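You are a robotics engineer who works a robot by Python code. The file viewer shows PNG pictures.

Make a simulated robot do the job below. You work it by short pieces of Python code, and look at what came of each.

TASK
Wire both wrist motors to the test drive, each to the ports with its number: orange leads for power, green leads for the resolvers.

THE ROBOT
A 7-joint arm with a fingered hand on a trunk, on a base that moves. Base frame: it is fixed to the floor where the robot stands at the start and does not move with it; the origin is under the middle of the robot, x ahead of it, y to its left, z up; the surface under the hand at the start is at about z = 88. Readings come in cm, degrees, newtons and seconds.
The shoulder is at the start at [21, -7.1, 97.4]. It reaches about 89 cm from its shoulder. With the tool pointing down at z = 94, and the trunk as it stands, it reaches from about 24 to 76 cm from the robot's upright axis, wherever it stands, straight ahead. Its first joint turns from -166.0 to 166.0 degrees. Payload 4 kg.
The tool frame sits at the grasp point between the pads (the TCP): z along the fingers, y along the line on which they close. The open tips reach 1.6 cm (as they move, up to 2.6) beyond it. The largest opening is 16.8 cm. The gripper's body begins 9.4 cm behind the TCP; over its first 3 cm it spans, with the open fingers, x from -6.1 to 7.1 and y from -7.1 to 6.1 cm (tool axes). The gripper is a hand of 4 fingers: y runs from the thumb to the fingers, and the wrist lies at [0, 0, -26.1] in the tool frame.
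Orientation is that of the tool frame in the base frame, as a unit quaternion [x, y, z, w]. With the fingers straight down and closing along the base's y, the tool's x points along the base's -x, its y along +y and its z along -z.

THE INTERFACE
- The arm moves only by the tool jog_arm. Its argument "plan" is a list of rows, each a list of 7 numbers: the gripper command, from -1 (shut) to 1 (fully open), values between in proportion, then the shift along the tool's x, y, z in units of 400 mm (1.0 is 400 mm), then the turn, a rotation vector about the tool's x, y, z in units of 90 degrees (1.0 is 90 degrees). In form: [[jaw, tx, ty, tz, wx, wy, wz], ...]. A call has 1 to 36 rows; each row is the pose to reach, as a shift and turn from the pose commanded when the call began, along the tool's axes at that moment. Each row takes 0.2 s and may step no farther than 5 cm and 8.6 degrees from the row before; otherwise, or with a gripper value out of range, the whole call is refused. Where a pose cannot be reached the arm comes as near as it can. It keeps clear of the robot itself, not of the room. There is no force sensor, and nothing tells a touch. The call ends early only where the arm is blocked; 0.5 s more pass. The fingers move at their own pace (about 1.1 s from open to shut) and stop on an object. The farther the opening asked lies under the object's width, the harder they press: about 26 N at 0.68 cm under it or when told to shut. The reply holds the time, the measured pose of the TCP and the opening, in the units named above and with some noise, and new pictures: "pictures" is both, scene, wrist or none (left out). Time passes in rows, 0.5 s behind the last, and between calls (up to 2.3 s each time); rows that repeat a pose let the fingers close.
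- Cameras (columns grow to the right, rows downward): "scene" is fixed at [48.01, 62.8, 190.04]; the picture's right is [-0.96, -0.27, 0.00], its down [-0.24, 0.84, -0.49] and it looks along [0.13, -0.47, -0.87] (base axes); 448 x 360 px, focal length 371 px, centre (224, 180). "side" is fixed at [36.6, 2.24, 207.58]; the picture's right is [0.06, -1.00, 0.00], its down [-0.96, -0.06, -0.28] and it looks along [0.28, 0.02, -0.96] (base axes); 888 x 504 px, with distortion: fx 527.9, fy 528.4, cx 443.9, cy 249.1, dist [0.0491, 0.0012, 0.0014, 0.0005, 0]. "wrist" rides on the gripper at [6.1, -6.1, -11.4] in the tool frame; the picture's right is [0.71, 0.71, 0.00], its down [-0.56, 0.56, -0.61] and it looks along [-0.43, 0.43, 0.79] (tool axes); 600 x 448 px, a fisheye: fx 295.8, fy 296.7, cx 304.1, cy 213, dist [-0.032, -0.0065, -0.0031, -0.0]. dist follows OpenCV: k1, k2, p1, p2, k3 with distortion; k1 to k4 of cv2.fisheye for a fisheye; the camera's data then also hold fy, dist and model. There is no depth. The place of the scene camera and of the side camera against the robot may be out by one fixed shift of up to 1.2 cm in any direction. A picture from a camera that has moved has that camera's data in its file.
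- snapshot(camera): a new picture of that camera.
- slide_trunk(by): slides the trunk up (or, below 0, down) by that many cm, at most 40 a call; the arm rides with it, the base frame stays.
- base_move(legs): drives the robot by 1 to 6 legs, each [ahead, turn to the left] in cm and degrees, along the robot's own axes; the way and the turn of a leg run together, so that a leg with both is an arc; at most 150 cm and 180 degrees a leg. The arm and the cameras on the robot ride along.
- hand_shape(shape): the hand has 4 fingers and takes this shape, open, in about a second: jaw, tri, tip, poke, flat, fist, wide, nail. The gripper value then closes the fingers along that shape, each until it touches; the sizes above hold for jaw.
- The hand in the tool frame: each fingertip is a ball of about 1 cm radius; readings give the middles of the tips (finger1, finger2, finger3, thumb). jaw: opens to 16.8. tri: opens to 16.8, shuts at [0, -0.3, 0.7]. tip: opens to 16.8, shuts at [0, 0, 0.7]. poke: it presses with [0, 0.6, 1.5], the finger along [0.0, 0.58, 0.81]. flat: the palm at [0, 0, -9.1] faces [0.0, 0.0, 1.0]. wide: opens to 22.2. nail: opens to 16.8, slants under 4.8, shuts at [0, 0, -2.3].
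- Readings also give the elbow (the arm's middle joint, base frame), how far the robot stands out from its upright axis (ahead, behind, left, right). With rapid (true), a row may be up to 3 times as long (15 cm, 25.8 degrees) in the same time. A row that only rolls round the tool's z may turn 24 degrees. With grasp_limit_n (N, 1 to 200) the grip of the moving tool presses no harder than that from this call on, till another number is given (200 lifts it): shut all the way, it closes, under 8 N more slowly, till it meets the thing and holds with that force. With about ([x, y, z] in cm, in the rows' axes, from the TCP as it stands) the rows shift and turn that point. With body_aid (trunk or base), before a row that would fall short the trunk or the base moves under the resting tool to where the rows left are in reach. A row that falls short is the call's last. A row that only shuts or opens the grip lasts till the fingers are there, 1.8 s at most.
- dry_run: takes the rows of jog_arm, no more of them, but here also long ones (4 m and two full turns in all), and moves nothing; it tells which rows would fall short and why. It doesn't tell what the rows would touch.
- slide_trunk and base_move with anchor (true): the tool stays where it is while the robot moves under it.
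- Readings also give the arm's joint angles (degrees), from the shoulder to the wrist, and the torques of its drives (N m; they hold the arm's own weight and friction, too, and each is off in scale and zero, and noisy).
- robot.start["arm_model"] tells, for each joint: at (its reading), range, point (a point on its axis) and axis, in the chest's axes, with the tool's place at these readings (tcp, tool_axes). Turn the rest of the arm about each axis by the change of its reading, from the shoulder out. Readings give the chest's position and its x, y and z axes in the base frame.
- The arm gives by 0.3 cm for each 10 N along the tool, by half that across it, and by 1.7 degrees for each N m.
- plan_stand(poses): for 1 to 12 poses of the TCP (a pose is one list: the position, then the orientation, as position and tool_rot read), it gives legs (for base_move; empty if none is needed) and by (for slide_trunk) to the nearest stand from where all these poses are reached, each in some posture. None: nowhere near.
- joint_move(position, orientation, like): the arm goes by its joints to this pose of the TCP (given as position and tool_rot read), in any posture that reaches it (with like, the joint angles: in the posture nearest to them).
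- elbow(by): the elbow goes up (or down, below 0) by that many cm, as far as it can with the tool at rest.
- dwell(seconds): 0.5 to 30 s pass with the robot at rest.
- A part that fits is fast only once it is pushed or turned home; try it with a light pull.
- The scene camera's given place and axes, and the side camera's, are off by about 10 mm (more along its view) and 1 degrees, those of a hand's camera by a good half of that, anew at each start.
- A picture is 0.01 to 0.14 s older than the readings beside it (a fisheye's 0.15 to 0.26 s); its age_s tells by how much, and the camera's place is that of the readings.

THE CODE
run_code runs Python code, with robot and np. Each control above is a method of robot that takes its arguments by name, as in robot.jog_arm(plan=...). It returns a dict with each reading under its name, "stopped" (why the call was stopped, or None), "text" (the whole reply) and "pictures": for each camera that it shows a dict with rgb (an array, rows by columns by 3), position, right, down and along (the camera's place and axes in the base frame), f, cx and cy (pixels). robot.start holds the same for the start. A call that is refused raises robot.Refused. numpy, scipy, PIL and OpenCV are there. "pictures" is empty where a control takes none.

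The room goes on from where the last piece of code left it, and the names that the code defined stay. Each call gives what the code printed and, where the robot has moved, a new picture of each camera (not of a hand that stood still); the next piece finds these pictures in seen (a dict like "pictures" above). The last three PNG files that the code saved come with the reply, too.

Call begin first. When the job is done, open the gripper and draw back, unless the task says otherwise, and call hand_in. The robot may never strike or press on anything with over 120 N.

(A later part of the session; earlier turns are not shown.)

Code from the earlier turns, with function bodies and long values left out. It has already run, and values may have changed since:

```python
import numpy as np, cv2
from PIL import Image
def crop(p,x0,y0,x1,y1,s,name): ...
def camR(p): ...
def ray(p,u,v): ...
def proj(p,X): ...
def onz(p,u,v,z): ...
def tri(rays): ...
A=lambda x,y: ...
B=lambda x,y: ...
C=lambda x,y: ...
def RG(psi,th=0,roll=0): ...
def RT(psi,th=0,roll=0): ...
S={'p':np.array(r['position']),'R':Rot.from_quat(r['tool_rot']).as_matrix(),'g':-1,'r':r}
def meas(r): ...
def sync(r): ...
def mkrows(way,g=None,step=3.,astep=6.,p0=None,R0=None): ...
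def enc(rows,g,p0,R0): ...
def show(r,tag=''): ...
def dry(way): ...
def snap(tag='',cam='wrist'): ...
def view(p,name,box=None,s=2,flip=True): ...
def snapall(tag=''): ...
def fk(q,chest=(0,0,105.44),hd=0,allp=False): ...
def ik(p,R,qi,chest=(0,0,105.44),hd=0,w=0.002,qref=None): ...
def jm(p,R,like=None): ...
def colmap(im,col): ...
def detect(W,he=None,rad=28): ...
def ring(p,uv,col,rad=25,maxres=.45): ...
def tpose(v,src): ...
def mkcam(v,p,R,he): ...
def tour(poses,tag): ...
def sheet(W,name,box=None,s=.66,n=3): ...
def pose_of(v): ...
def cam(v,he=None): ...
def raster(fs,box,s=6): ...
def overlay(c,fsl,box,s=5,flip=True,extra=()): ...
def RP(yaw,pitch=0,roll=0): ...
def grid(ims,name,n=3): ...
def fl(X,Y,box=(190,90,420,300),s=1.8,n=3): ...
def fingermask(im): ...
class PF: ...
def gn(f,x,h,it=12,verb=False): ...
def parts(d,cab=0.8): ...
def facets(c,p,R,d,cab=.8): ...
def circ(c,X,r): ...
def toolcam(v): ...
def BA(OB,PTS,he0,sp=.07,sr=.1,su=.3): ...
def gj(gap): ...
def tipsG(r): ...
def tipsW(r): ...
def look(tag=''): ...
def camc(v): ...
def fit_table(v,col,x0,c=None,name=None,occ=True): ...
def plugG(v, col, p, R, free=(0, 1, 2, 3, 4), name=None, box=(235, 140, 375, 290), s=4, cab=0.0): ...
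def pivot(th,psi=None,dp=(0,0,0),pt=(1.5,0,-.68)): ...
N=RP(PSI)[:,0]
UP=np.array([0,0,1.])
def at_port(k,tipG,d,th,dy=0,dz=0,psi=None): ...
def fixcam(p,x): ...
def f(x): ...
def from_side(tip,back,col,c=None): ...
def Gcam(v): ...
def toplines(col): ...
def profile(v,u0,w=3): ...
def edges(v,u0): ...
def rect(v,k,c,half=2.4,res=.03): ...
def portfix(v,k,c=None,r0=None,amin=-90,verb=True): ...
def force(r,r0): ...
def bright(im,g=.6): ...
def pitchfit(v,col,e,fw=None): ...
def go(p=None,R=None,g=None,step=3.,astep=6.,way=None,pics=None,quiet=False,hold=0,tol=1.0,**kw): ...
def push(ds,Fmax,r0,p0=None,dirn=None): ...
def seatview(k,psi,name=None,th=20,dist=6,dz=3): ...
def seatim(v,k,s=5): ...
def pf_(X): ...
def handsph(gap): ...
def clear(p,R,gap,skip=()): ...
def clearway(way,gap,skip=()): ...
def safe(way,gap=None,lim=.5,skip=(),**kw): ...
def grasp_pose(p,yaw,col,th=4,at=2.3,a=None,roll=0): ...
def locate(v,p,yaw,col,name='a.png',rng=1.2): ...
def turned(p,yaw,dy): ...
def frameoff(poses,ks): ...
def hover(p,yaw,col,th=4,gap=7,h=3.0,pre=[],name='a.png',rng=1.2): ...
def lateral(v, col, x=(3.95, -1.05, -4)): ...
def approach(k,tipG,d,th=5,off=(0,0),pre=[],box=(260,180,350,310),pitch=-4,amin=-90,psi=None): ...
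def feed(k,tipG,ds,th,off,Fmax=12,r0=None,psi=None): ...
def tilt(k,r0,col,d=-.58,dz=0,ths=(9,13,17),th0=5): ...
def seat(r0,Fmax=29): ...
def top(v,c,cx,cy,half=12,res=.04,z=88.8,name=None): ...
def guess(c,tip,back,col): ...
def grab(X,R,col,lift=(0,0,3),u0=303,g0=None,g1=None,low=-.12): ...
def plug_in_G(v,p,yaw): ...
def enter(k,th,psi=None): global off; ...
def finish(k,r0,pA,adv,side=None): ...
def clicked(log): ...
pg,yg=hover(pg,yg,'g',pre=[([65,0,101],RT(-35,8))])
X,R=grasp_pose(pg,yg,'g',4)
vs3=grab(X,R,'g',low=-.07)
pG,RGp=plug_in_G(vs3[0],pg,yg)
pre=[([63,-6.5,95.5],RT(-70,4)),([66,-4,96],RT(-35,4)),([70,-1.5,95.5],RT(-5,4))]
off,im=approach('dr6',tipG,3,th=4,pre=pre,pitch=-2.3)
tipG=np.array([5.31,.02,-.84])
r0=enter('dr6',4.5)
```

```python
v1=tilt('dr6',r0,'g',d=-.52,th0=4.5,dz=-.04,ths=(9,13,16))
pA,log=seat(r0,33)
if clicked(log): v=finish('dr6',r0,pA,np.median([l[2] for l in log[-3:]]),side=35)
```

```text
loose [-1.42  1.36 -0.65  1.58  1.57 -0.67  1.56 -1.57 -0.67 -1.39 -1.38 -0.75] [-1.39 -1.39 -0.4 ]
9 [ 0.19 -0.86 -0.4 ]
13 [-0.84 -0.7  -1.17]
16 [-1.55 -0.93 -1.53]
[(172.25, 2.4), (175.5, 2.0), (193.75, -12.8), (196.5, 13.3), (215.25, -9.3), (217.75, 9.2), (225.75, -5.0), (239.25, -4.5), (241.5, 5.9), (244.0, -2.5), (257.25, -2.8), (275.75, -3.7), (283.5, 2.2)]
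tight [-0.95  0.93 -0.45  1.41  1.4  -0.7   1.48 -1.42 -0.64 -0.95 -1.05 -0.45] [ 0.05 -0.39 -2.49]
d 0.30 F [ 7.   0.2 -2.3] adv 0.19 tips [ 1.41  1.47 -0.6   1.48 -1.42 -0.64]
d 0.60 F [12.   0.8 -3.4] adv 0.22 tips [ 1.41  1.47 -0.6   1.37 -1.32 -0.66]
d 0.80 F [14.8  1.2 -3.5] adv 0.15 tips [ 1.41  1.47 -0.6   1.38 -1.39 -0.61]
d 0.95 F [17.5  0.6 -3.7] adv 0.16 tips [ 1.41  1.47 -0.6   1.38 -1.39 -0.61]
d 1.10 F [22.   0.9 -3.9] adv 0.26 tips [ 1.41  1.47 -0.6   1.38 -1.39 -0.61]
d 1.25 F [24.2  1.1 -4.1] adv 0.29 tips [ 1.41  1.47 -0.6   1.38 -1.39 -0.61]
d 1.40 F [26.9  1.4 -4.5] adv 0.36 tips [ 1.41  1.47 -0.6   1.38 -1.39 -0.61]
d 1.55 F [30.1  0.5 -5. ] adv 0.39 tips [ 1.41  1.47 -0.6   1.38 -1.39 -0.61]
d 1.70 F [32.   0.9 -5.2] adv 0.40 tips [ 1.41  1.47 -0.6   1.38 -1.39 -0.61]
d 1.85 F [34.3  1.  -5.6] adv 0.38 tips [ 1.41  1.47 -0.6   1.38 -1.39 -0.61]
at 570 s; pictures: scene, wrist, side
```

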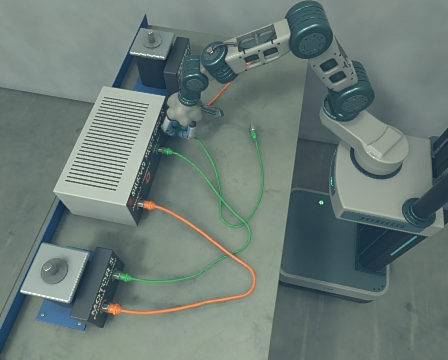

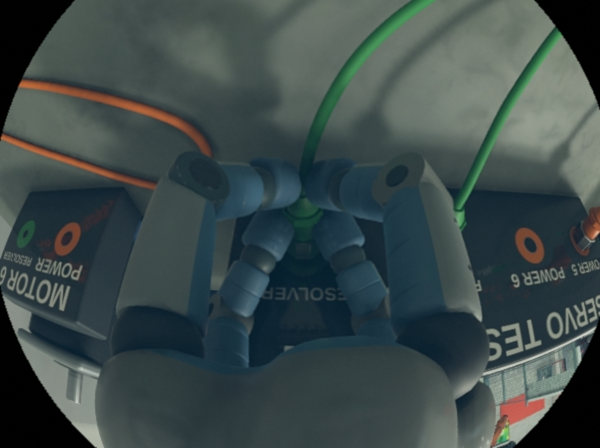

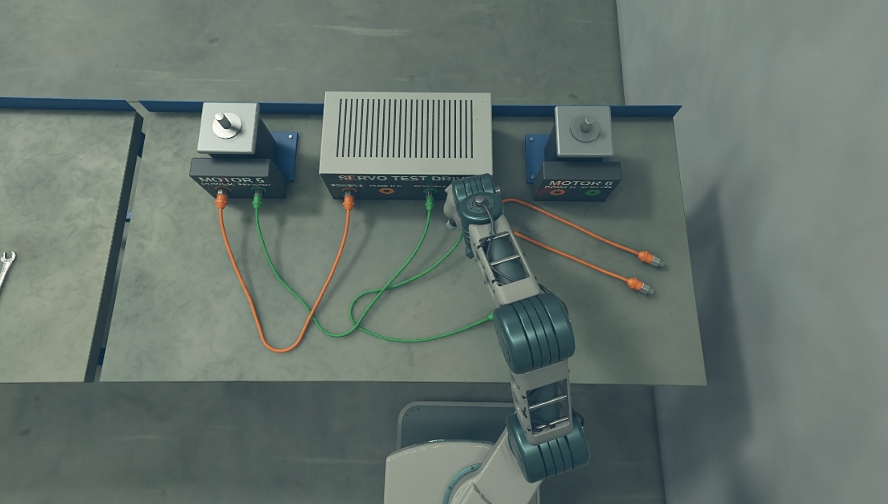

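```python
push([1.2,.6,.3],40,r0,pA); v1=look(); print(edges(v1,304))
pitchfit(v1,'g',[196.5,217.75,225.75,241.5,257.25])
for dz in (.12,.24,.33):
    r=go(pA+N*.3+UP*dz,quiet=True); print(dz,force(r,r0),tipsG(r).ravel())
v2=look(); print(edges(v2,304))
pB=pA+UP*.33
log=push(np.r_[.6,np.arange(.8,2.3,.15)],30,r0,pB)
grid([bright(view(v,None,(245,170,365,310),4)) for v in (v1,v2)],'a.png',2)
```

```text
d 1.20 F [20.6  0.3 -2.9] adv 0.36 tips [ 1.41  1.47 -0.6   1.38 -1.39 -0.61]
d 0.60 F [ 7.8 -0.1 -2.2] adv 0.24 tips [ 1.41  1.47 -0.6   1.38 -1.39 -0.61]
d 0.30 F [ 1.9  0.2 -2.1] adv 0.22 tips [ 1.41  1.47 -0.6   1.38 -1.39 -0.61]
[(185.0, 2.4), (196.75, -4.5), (199.25, 11.0), (217.5, -9.2), (220.25, 8.0), (222.5, -2.1), (227.25, -3.8), (240.25, -5.8), (242.75, 6.1), (249.5, -2.0), (258.5, -5.2), (274.25, -2.6)]
nut front [ 3.81 -1.33] pitch -9.1 waist [ 1.44  0.   -0.95] res [ 0.34  0.14 -0.62  0.02  0.15 -0.19]
0.12 [ 2.43  0.31 -1.28] [-0.95  0.93 -0.45  1.41  1.47 -0.6   1.38 -1.39 -0.61 -0.91 -0.95 -0.39]
0.24 [2.04 0.15 1.3 ] [-0.95  0.93 -0.45  1.41  1.47 -0.6   1.38 -1.39 -0.61 -0.91 -0.95 -0.39]
0.33 [2.05 0.11 2.34] [-0.95  0.93 -0.45  1.41  1.47 -0.6   1.38 -1.39 -0.61 -0.91 -0.95 -0.39]
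[(185.0, 2.5), (196.75, -4.5), (199.5, 11.5), (217.75, -9.3), (220.25, 8.3), (227.25, -3.9), (239.5, -4.9), (241.75, 4.1), (244.0, -4.1), (256.75, -2.7), (272.0, -2.0), (284.0, 14.1)]
d 0.60 F [9.8 0.  2. ] adv 0.22 tips [ 1.41  1.47 -0.6   1.38 -1.39 -0.61]
d 0.80 F [14.3  0.3  2.5] adv 0.23 tips [ 1.41  1.47 -0.6   1.38 -1.39 -0.61]
d 0.95 F [15.7  0.3  1.7] adv 0.24 tips [ 1.41  1.47 -0.6   1.38 -1.39 -0.61]
d 1.10 F [18.5  0.8  2.3] adv 0.41 tips [ 1.41  1.47 -0.6   1.38 -1.39 -0.61]
d 1.25 F [15.8  0.8  1.1] adv 0.66 tips [ 1.41  1.47 -0.6   1.38 -1.39 -0.61]
d 1.40 F [17.3  1.   0.8] adv 0.87 tips [ 1.41  1.47 -0.6   1.38 -1.39 -0.61]
d 1.55 F [20.2  0.2  0.4] adv 0.88 tips [ 1.41  1.47 -0.6   1.38 -1.39 -0.61]
d 1.70 F [22.5  0.1  0.2] adv 0.89 tips [ 1.41  1.47 -0.6   1.38 -1.39 -0.61]
d 1.85 F [24.8  0.1  0.1] adv 0.90 tips [ 1.41  1.47 -0.6   1.38 -1.39 -0.61]
d 2.00 F [29.2  0.8 -0.5] adv 0.92 tips [ 1.41  1.47 -0.6   1.38 -1.39 -0.61]
d 2.15 F [32.2  0.4 -0.7] adv 0.91 tips [ 1.41  1.47 -0.6   1.38 -1.39 -0.61]
at 579 s; pictures: scene, wrist, side, a.png
```

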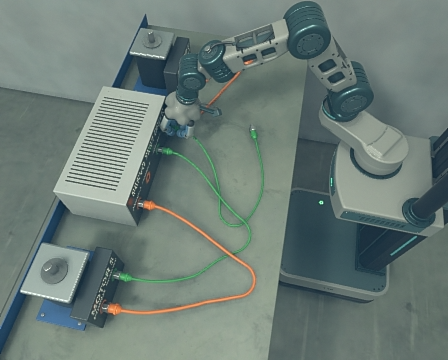

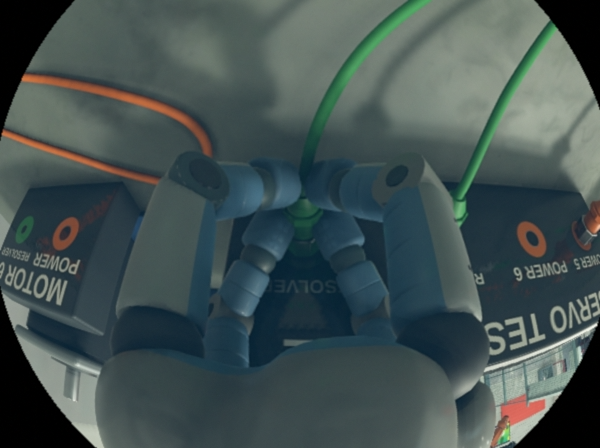

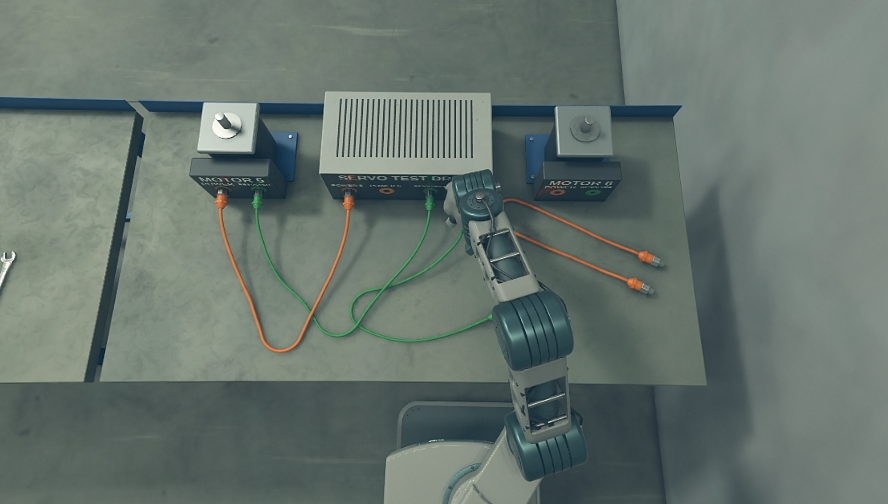

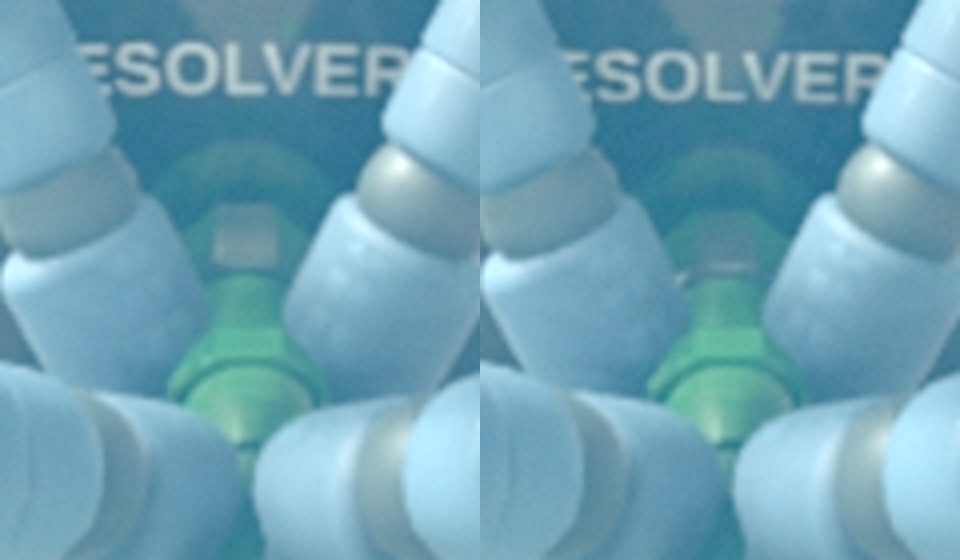

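```python
v=finish('dr6',r0,pB,.9,side=35)
p1,y1=from_side((665,265.5),(639,254),'o'); print(p1,y1)
p1,y1=hover(p1,y1,'o',th=6,pre=[([68,-20,102],RT(-30,8))],name='b.png'); show(S['r'])
X,R=grasp_pose(p1,y1,'o',6); print(clear(X,R,5),dry([(X,R)])[:40])
```

```text
d 1.50 F [19.  -0.7 -0.2] adv 0.88 tips [ 1.41  1.47 -0.6   1.38 -1.39 -0.61]
d 1.00 F [8.6 0.1 2.3] adv 0.86 tips [ 1.41  1.47 -0.6   1.38 -1.39 -0.61]
d 0.70 F [ 3.3 -0.4  3.1] adv 0.80 tips [ 1.46  1.39 -0.68  1.46 -1.34 -0.76]
d 0.50 F [-2.2 -0.7  1.3] adv 0.78 tips [ 1.46  1.39 -0.68  1.46 -1.34 -0.76]
d 1.00 F [6.7 0.7 0.7] adv 0.80 tips [ 1.46  1.39 -0.68  1.46 -1.34 -0.76]
d 1.40 F [16.9 -0.3 -0.2] adv 0.83 tips [ 1.44  1.34 -0.65  1.45 -1.41 -0.59]
d 1.70 F [21.8  0.1 -0.8] adv 0.84 tips [ 1.44  1.34 -0.65  1.45 -1.41 -0.59]
d 1.20 F [10.7 -0.6  1.5] adv 0.82 tips [ 1.45  1.42 -0.72  1.45 -1.41 -0.59]
d 0.95 F [ 5.2 -1.1  2. ] adv 0.81 tips [ 1.45  1.42 -0.72  1.36 -1.44 -0.71]
[ 70.03 -45.35  89.39] -112.04342658044165
plug [ 70.33 -44.95  89.39] yaw,pitch,roll [-111.92    0.      0.44] rms 0.393
 t 596.7 p [ 71.54 -41.52  92.97] psi,roll,th [-112.14   -0.11    5.85] err [-0.03  0.05 -0.01] gap 6.99 q [47.5, -22.0, 41.0, 73.3, 14.0, 65.0, 31.5] chest 109.94 
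(np.float64(6.04), 'box4', array([  7.6,  -7.6, -13.2,   2. ])) every row is in reach
fingertips at the
at 597 s; pictures: scene, wrist, side, a.png, b.png
```

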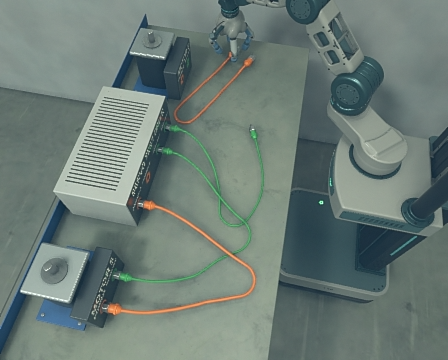

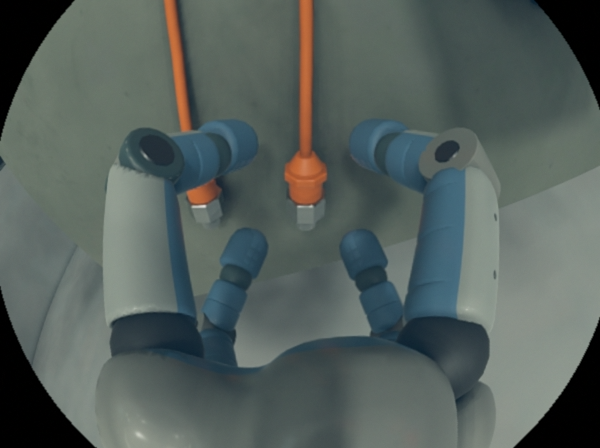

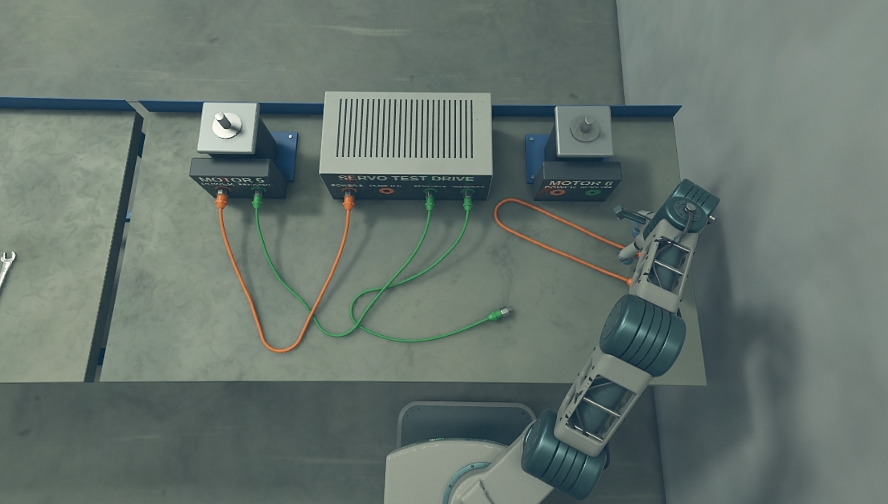

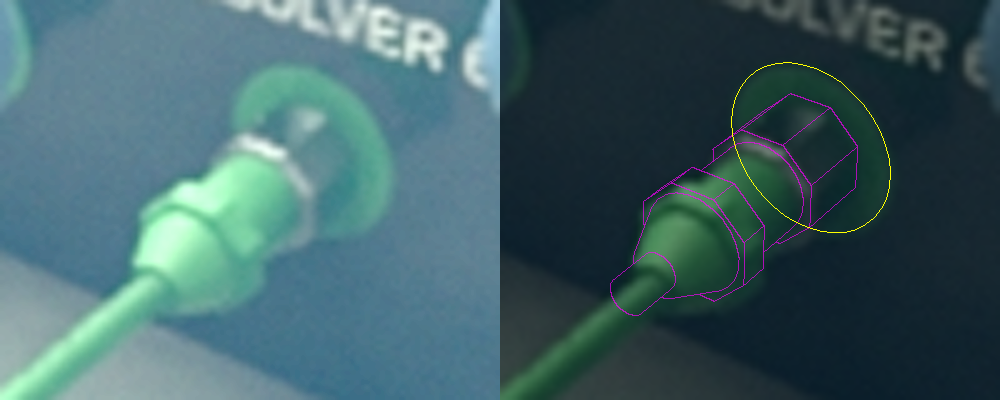

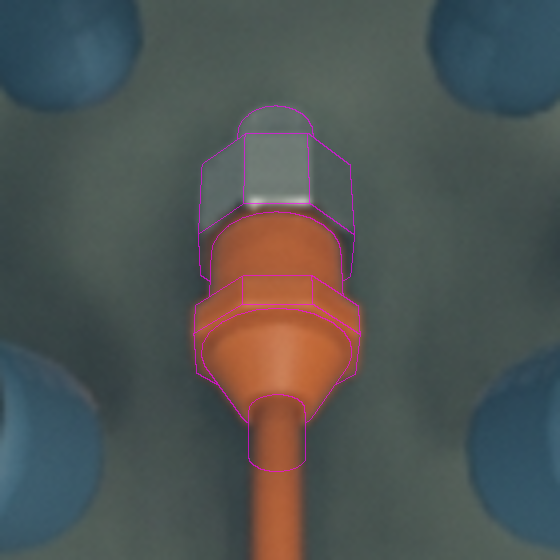

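```python
vs3=grab(X,R,'o',low=-.02)
pG,RGp=plug_in_G(vs3[0],p1,y1); print(pG,proj(Gcam(vs3[0]),toplines('o')@RGp.T+pG)[::-1,1])
e=edges(vs3[1],303)
nb=max(e,key=lambda x:x[1] if 240<x[0]<256 else -99)[0]; print('nut back edge',nb)
if abs(nb-250.3)<2:
    safe([([72.5,-40,101],RT(-103,6)),([74,-37,107],RT(-80,6)),([76,-31,108],RT(-58,6))],0,step=1.5,astep=4); print(edges(look(),303))
```

```text
dz -0.01 [-0.17 -0.29 -0.91] [-0.1   0.01 -0.02]
[-2.02  2.06 -0.74  1.99  2.02 -0.64  2.09 -2.04 -0.68 -2.06 -2.05 -0.7 ] [(189.0, -1.9), (193.5, -2.3), (198.25, 10.6), (216.5, -7.4), (218.75, -3.0), (221.25, 12.8), (223.75, -6.3), (230.25, 2.5), (244.25, -14.5), (246.5, 35.4), (249.0, -11.8), (265.75, 3.6), (268.75, -15.5)]
[-0.95  0.93 -0.79  1.63  1.58 -0.57  1.67 -1.73 -0.63 -1.06 -0.96 -0.74] [-0.09 -0.25 -1.44]
[-0.94  0.9  -0.71  1.63  1.58 -0.57  1.67 -1.73 -0.63 -1.06 -0.96 -0.74] [(175.5, -2.5), (178.5, -3.2), (182.25, -2.6), (200.0, 9.9), (218.0, -3.2), (220.5, -3.1), (223.5, 7.0), (247.0, -12.9), (249.25, 44.7), (251.5, -22.7), (273.0, -8.0)]
[ 3.99 -0.   -1.04] [200.33 224.   231.04 248.22 264.5  268.95]
nut back edge 249.25
Traceback (most recent call last):
  File "code71", line 7, in <module>
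    safe([([72.5,-40,101],RT(-103,6)),([74,-37,107],RT(-80,6)),([76,-31,108],RT(-58,6))],0,step=1.5,astep=4); print(edges(look(),303))
    ~~~~^^^^^^^^^^^^^^^^^^^^^^^^^^^^^^^^^^^^^^^^^^^^^^^^^^^^^^^^^^^^^^^^^^^^^^^^^^^^^^^^^^^^^^^^^^^^^^^^^^^^
  File "code40", line 25, in safe
    if not t.startswith('every'): raise RuntimeError(t[:300])
                                  ^^^^^^^^^^^^^^^^^^^^^^^^^^^
RuntimeError: would fall short: row 2, 3 (row 2: the arm can't take that pose from this posture; short by 2.3 cm and 8.0 degrees; another posture of the arm reaches the last pose; with body_aid the robot looks for a place from which the rows are in reach)
fingertips at the last pose, as now bent (base frame): [[7
at 609 s; pictures: scene, wrist, side, b.png
```

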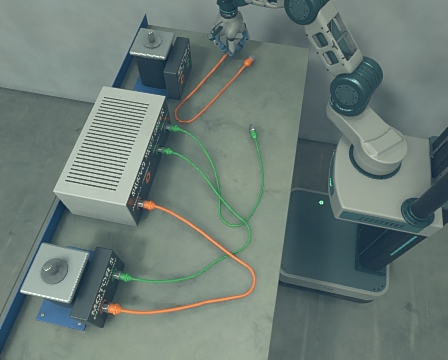

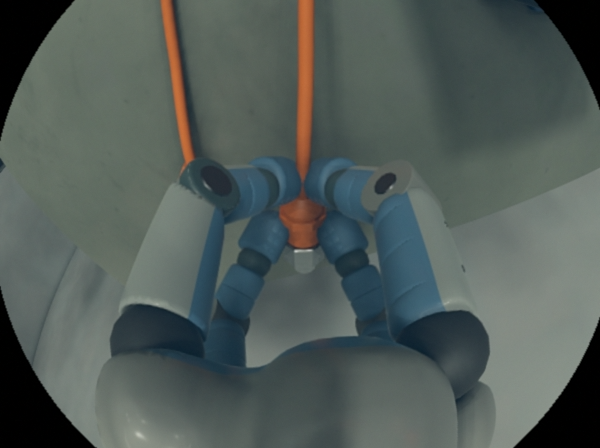

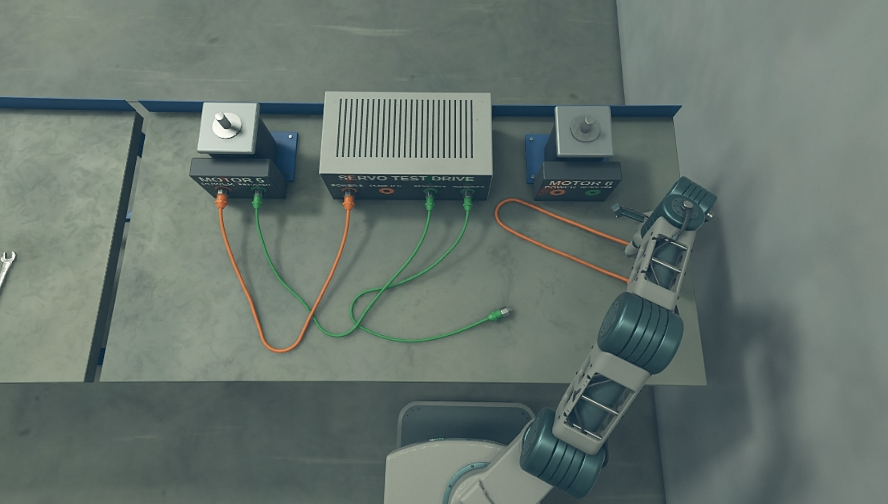

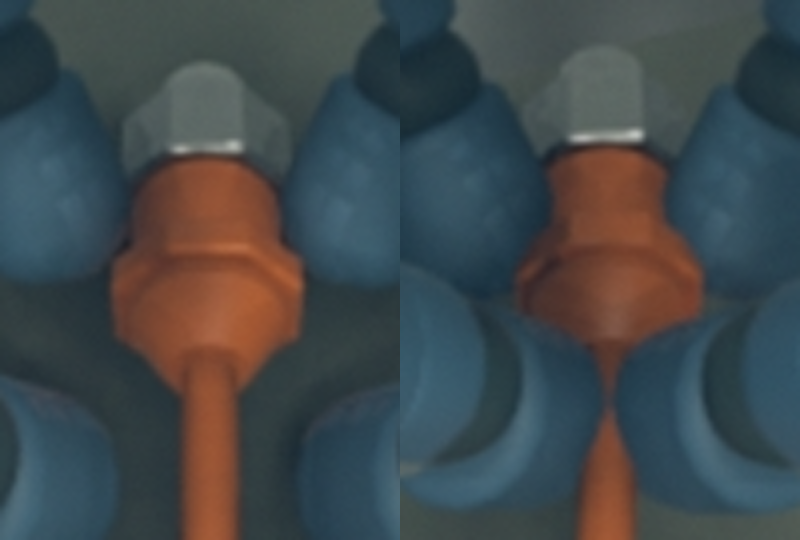

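```python
def W_(z,x): return [([71.5,-40,z-5],RT(-103,6)),([x-2,-36,z],RT(-78,8)),([x,-29,z],RT(-52,10)),([x,-16,z],RT(-30,10)),([x,0,z],RT(-15,10)),([x-1,12,z-1],RT(-5,10))]
for z,x in((107,72),(105,73),(105,71),(103,73),(103,71)):
    w=W_(z,x); print(z,x,dry(w)[:110].replace('\n',' '),clearway(w,0)[:2])
```

```text
107 72 every row is in reach fingertips at the last pose, as now bent (base frame): [[70.2, 13.0, 105.3], [72.8, 13.5 (np.float64(7.53), 'box4')
105 73 every row is in reach fingertips at the last pose, as now bent (base frame): [[71.2, 13.0, 103.3], [73.8, 13.5 (np.float64(6.79), 'box0')
105 71 every row is in reach fingertips at the last pose, as now bent (base frame): [[69.2, 13.0, 103.3], [71.8, 13.5 (np.float64(7.56), 'box4')
103 73 every row is in reach fingertips at the last pose, as now bent (base frame): [[71.2, 13.0, 101.3], [73.8, 13.5 (np.float64(5.91), 'box0')
103 71 every row is in reach fingertips at the last pose, as now bent (base frame): [[69.2, 13.0, 101.3], [71.8, 13.5 (np.float64(7.32), 'dr5')
at 609 s; pictures: scene, wrist, side
```

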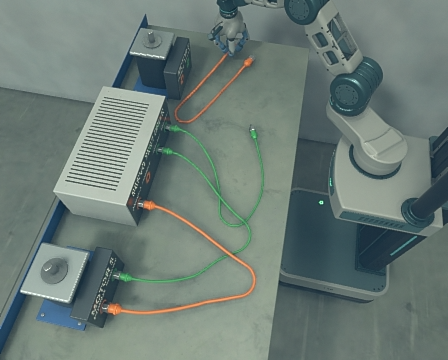

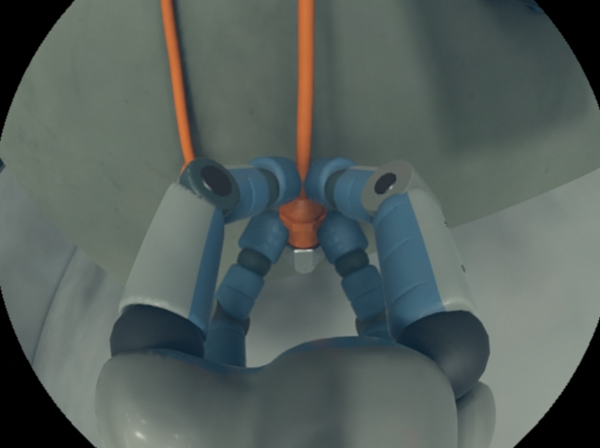

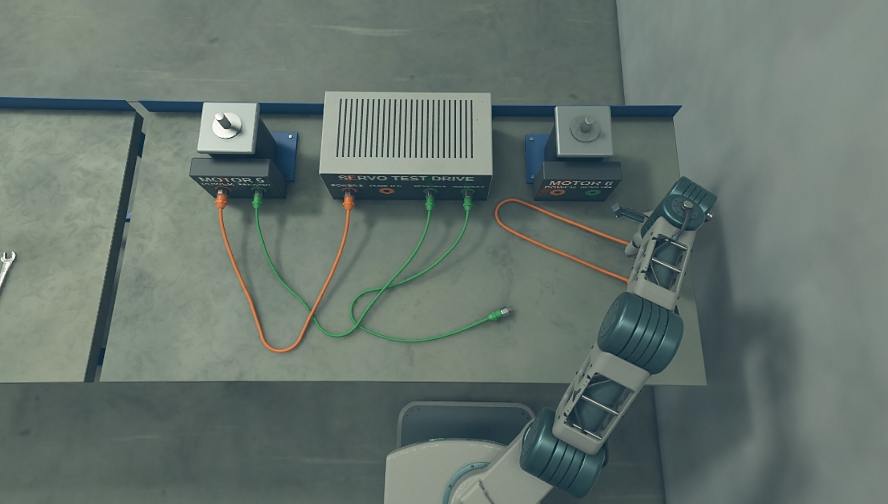

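```python
w=W_(107,72); ims=[]
for ww in (w[:2],w[2:3]):
    safe(ww,0,step=1.5,astep=4); print(edges(look(),303)); ims.append(cv2.resize(snap('s','scene')['rgb'][20:260,110:330],None,fx=2.5,fy=2.5,interpolation=cv2.INTER_CUBIC))
grid(ims,'a.png',2)
```

```text
t 611.8 p [ 69.99 -35.89 107.14] psi,roll,th [-77.85   0.16   7.85] err [-0.01  0.11  0.14] gap 1.5 q [40.6, -22.2, 22.0, 75.3, 32.4, 77.0, -14.7] chest 109.94 
[(175.0, -4.4), (180.75, -3.0), (200.0, 8.7), (220.75, -7.0), (223.75, 7.5), (231.5, -3.9), (247.5, -16.4), (250.25, 28.7), (264.0, 1.8), (267.75, -3.8), (273.0, 9.3)]
 t 614.7 p [ 71.91 -28.86 107.13] psi,roll,th [-52.07   0.04   9.88] err [-0.09  0.14  0.13] gap 1.52 q [42.1, -32.7, 16.6, 83.3, 23.2, 71.8, -22.1] chest 109.97 
[(175.5, -2.3), (199.75, 22.5), (208.0, 2.5), (221.25, -12.7), (223.75, 14.7), (231.5, -3.1), (247.5, -23.3), (250.0, 56.9), (252.25, -27.5), (267.5, -2.8), (273.0, 5.9)]
at 616 s; pictures: scene, wrist, side, a.png
```

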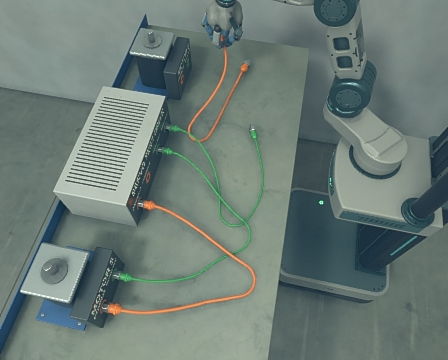

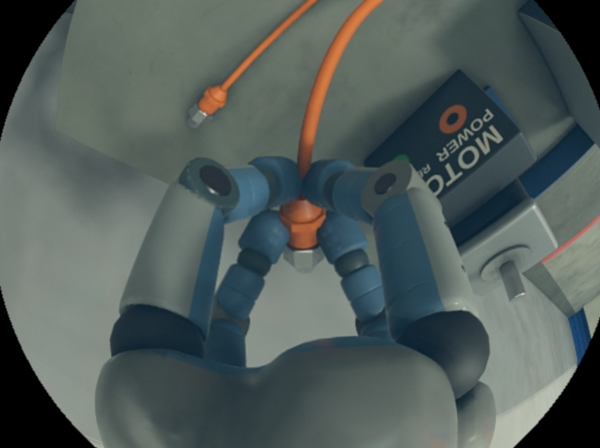

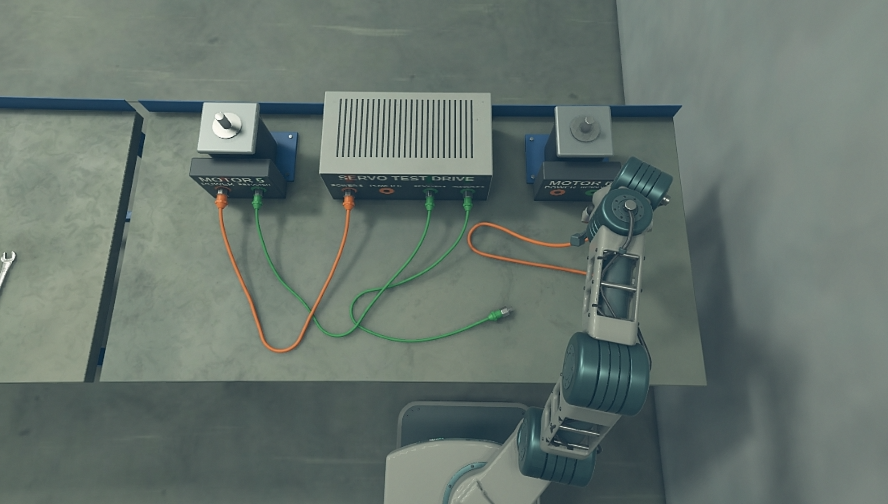

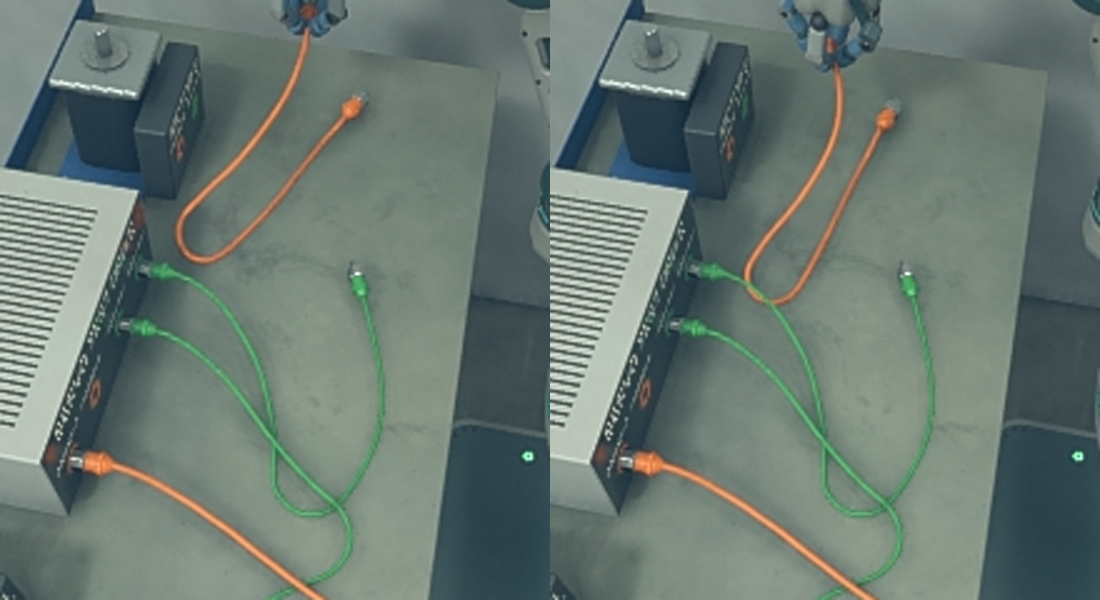

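```python
w=[([67,-26,113],RT(-42,20)),([63,-21,118],RT(-30,28))]
print(dry(w+[([60,-13,120],RT(-15,30)),([62,-3,118],RT(-8,28)),([67,8,112],RT(-8,20))])[:200])
ims=[]
for ww in (w[:1],w[1:2]):
    safe(ww,0,step=1.5,astep=4); print(edges(look(),303)); ims.append(cv2.resize(snap('s','scene')['rgb'][20:260,110:330],None,fx=2.5,fy=2.5,interpolation=cv2.INTER_CUBIC))
grid(ims,'a.png',2)
```

```text
every row is in reach
fingertips at the last pose, as now bent (base frame): [[66.5, 8.9, 111.2], [68.8, 9.4, 112.2], [68.5, 6.1, 112.1], [66.1, 7.1, 111.1]]
 t 617.5 p [ 66.88 -25.87 113.22] psi,roll,th [-41.95   0.05  19.92] err [-0.12  0.13  0.22] gap 1.52 q [39.6, -40.5, -4.2, 99.0, 37.1, 66.5, -36.0] chest 109.97 
[(197.25, -3.3), (199.75, 19.9), (205.75, 2.1), (208.25, 2.8), (212.0, 2.1), (221.25, -16.3), (223.75, 18.2), (242.25, -2.0), (247.75, -25.7), (250.25, 52.6), (252.25, -19.6), (272.75, 5.0)]
 t 620.3 p [ 62.9  -21.13 117.88] psi,roll,th [-30.13   0.21  27.92] err [-0.1  -0.13 -0.12] gap 1.52 q [30.6, -46.4, -21.5, 107.5, 54.5, 64.5, -51.6] chest 109.97 
[(194.75, 2.3), (197.25, -5.3), (200.0, 14.7), (208.0, 2.8), (212.25, 2.0), (217.75, 6.0), (221.25, -18.5), (224.0, 15.9), (231.5, -13.5), (247.75, -15.4), (250.25, 39.3), (253.25, -10.2), (267.75, 2.3), (272.75, 4.7)]
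at 621 s; pictures: scene, wrist, side, a.png
```

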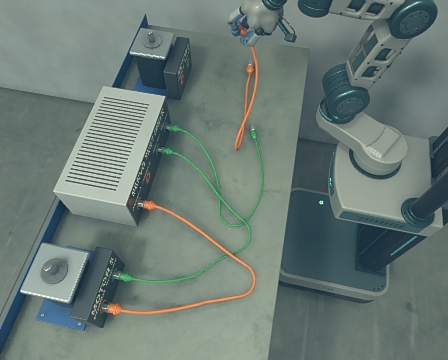

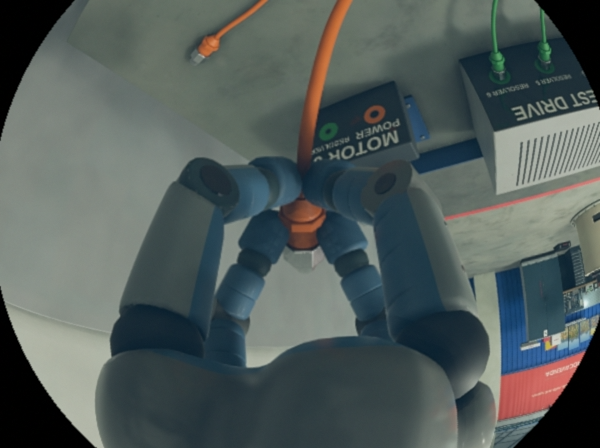

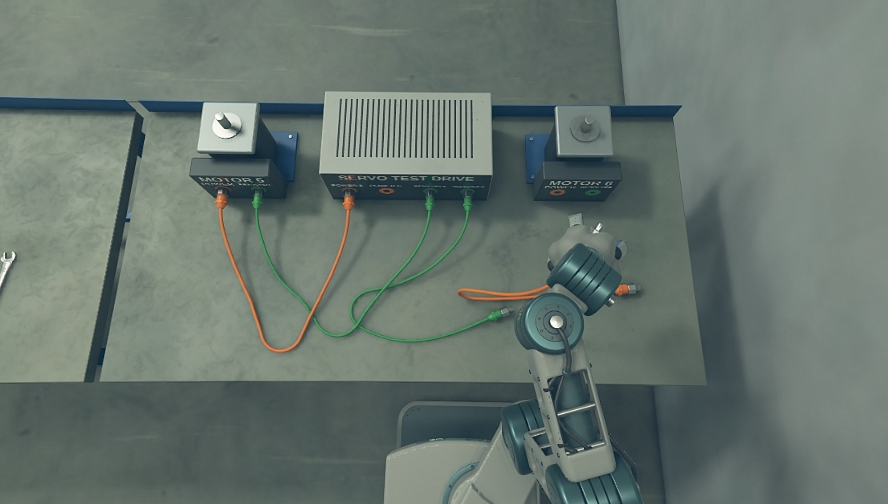

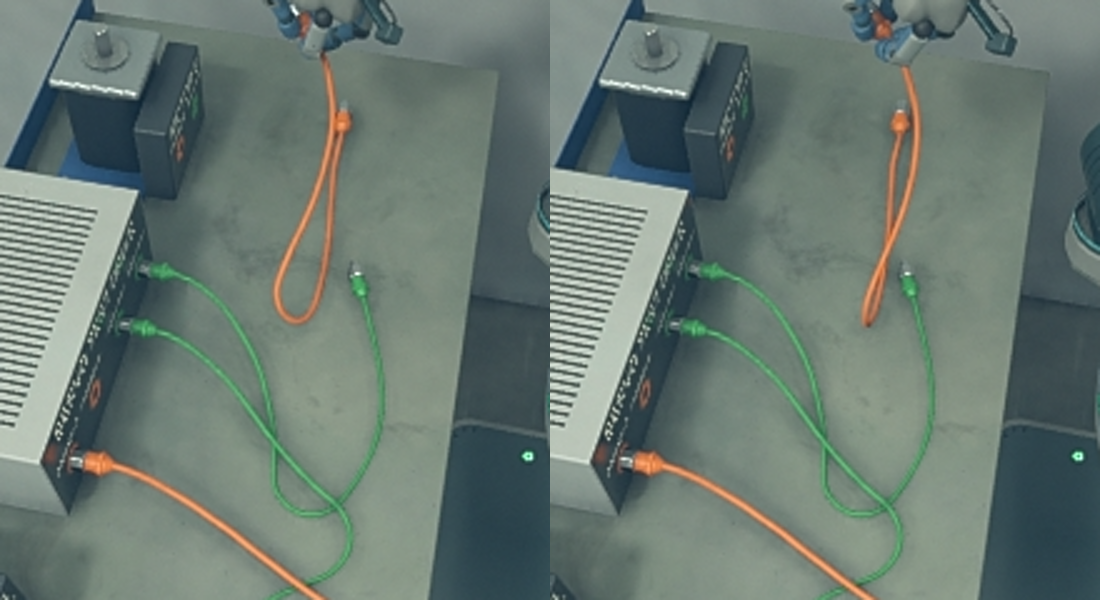

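```python
w=[([67,-10,117],RT(-15,26)),([71,2,114],RT(-5,22)),([72,12,108],RT(0,15))]
ims=[]
for ww in w:
    safe([ww],0,step=1.5,astep=4,quiet=True); ims.append(cv2.resize(snap('s','scene')['rgb'][20:300,110:310],None,fx=2.2,fy=2.2,interpolation=cv2.INTER_CUBIC))
print(edges(look(),303))
grid(ims,'a.png',3)
```

```text
[(179.75, 2.1), (197.25, -2.2), (199.75, 6.9), (217.75, 3.5), (220.75, -8.8), (223.5, 9.3), (231.75, -3.9), (247.75, -17.5), (250.5, 30.1), (253.25, -6.4), (267.75, 6.1), (273.5, 20.2), (282.0, -2.9)]
at 628 s; pictures: scene, wrist, side, a.png
```

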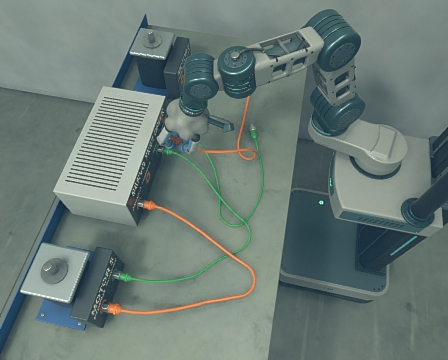

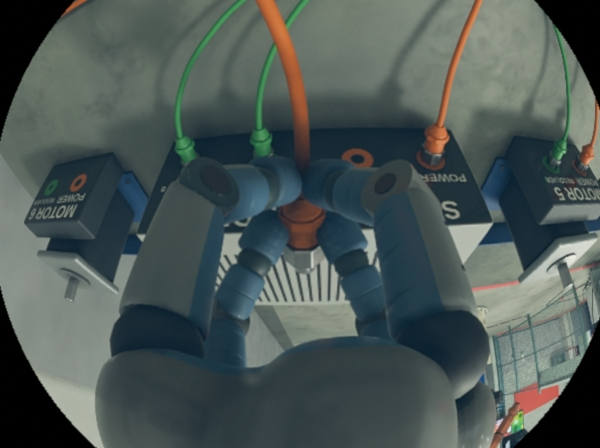

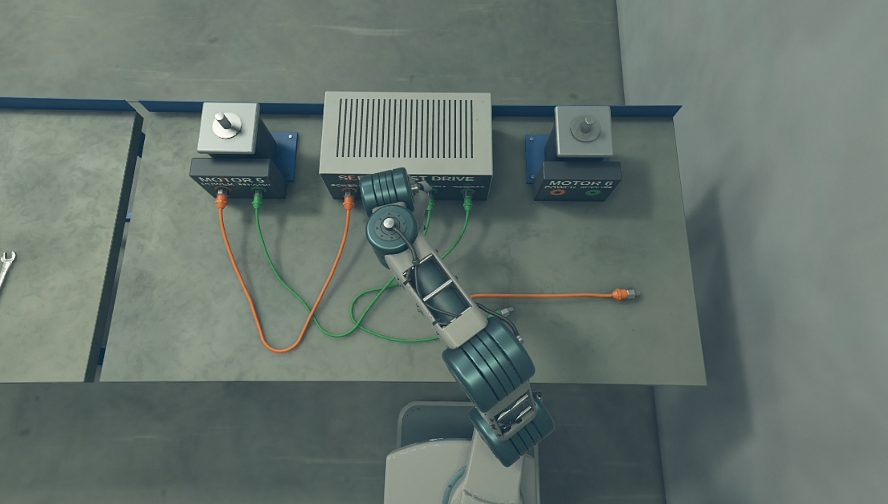

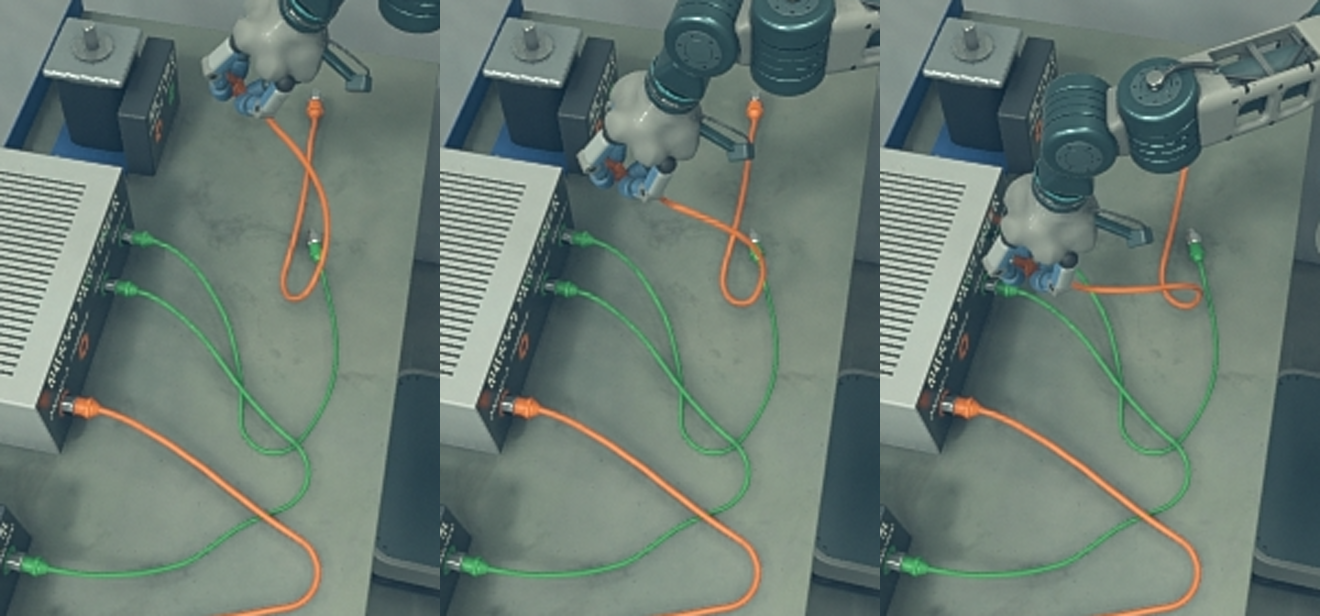

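```python
w=[([72,18,105],RT(10,12)),([72,22,102],RT(15,10))]
ims=[]
for ww in w:
    safe([ww],0,step=1.2,astep=4,quiet=True); ims.append(cv2.resize(snap('s','scene')['rgb'][50:230,150:300],None,fx=4,fy=4,interpolation=cv2.INTER_CUBIC))
print(edges(look(),303))
grid(ims,'a.png',2)
```

```text
[(197.0, -1.9), (199.75, 5.6), (207.75, 2.9), (218.0, 3.8), (220.75, -10.6), (224.0, 12.2), (231.5, 12.3), (247.75, -32.2), (250.5, 32.7), (267.0, 2.1), (269.75, -8.2), (274.5, -27.5), (280.5, 31.8), (284.0, -24.5)]
at 632 s; pictures: scene, wrist, side, a.png
```

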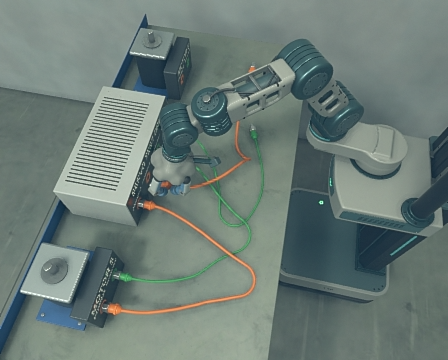

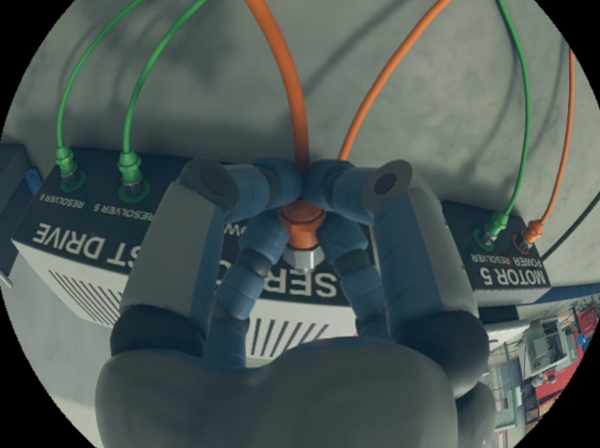

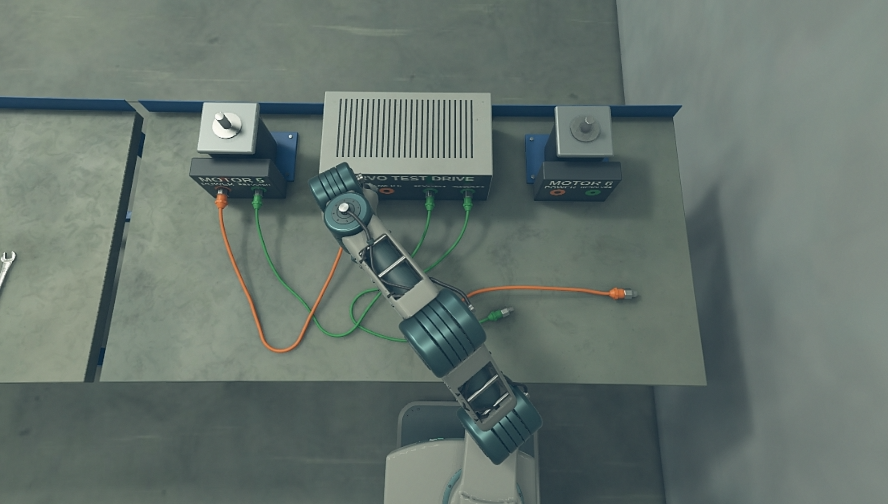

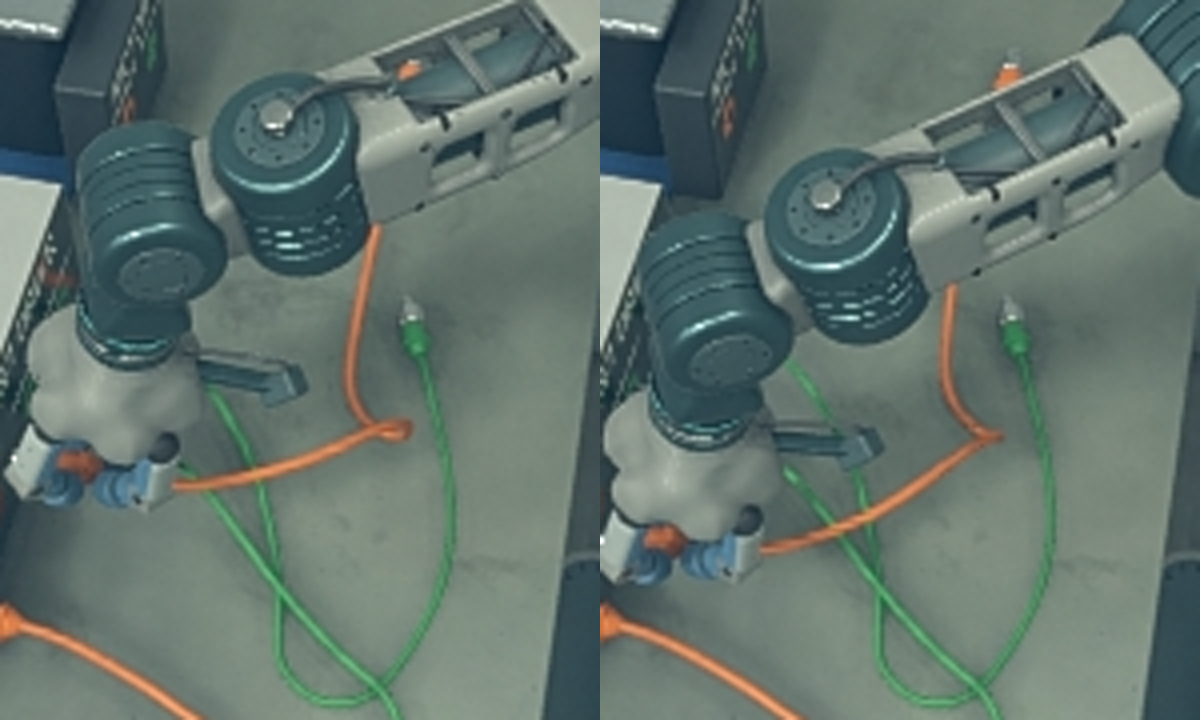

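```python
tipG=np.array([5.35,0,-.98])
off,im=approach('dp6',tipG,3,th=5,pre=[([71.5,19,98],RT(8,7))],pitch=-2.5); Image.fromarray(im).save('a.png')
```

```text
port off (left,up) -0.047 -0.06 r 1.715 n 80 res 0.004
[(194.75, 2.0), (197.0, -3.2), (199.5, 14.5), (217.75, 2.8), (220.75, -16.2), (223.25, 10.0), (231.5, -6.4), (247.75, -11.9), (250.25, 14.4), (267.5, 2.2), (270.0, -3.9), (279.5, -13.9)]
[(np.float64(-0.04), np.float64(1.88)), (np.float64(-0.1), np.float64(3.44))] [-0.87  0.84 -0.67  1.62  1.62 -0.51  1.67 -1.73 -0.63 -1.06 -0.96 -0.74]
at 635 s; pictures: scene, wrist, side, a.png
```

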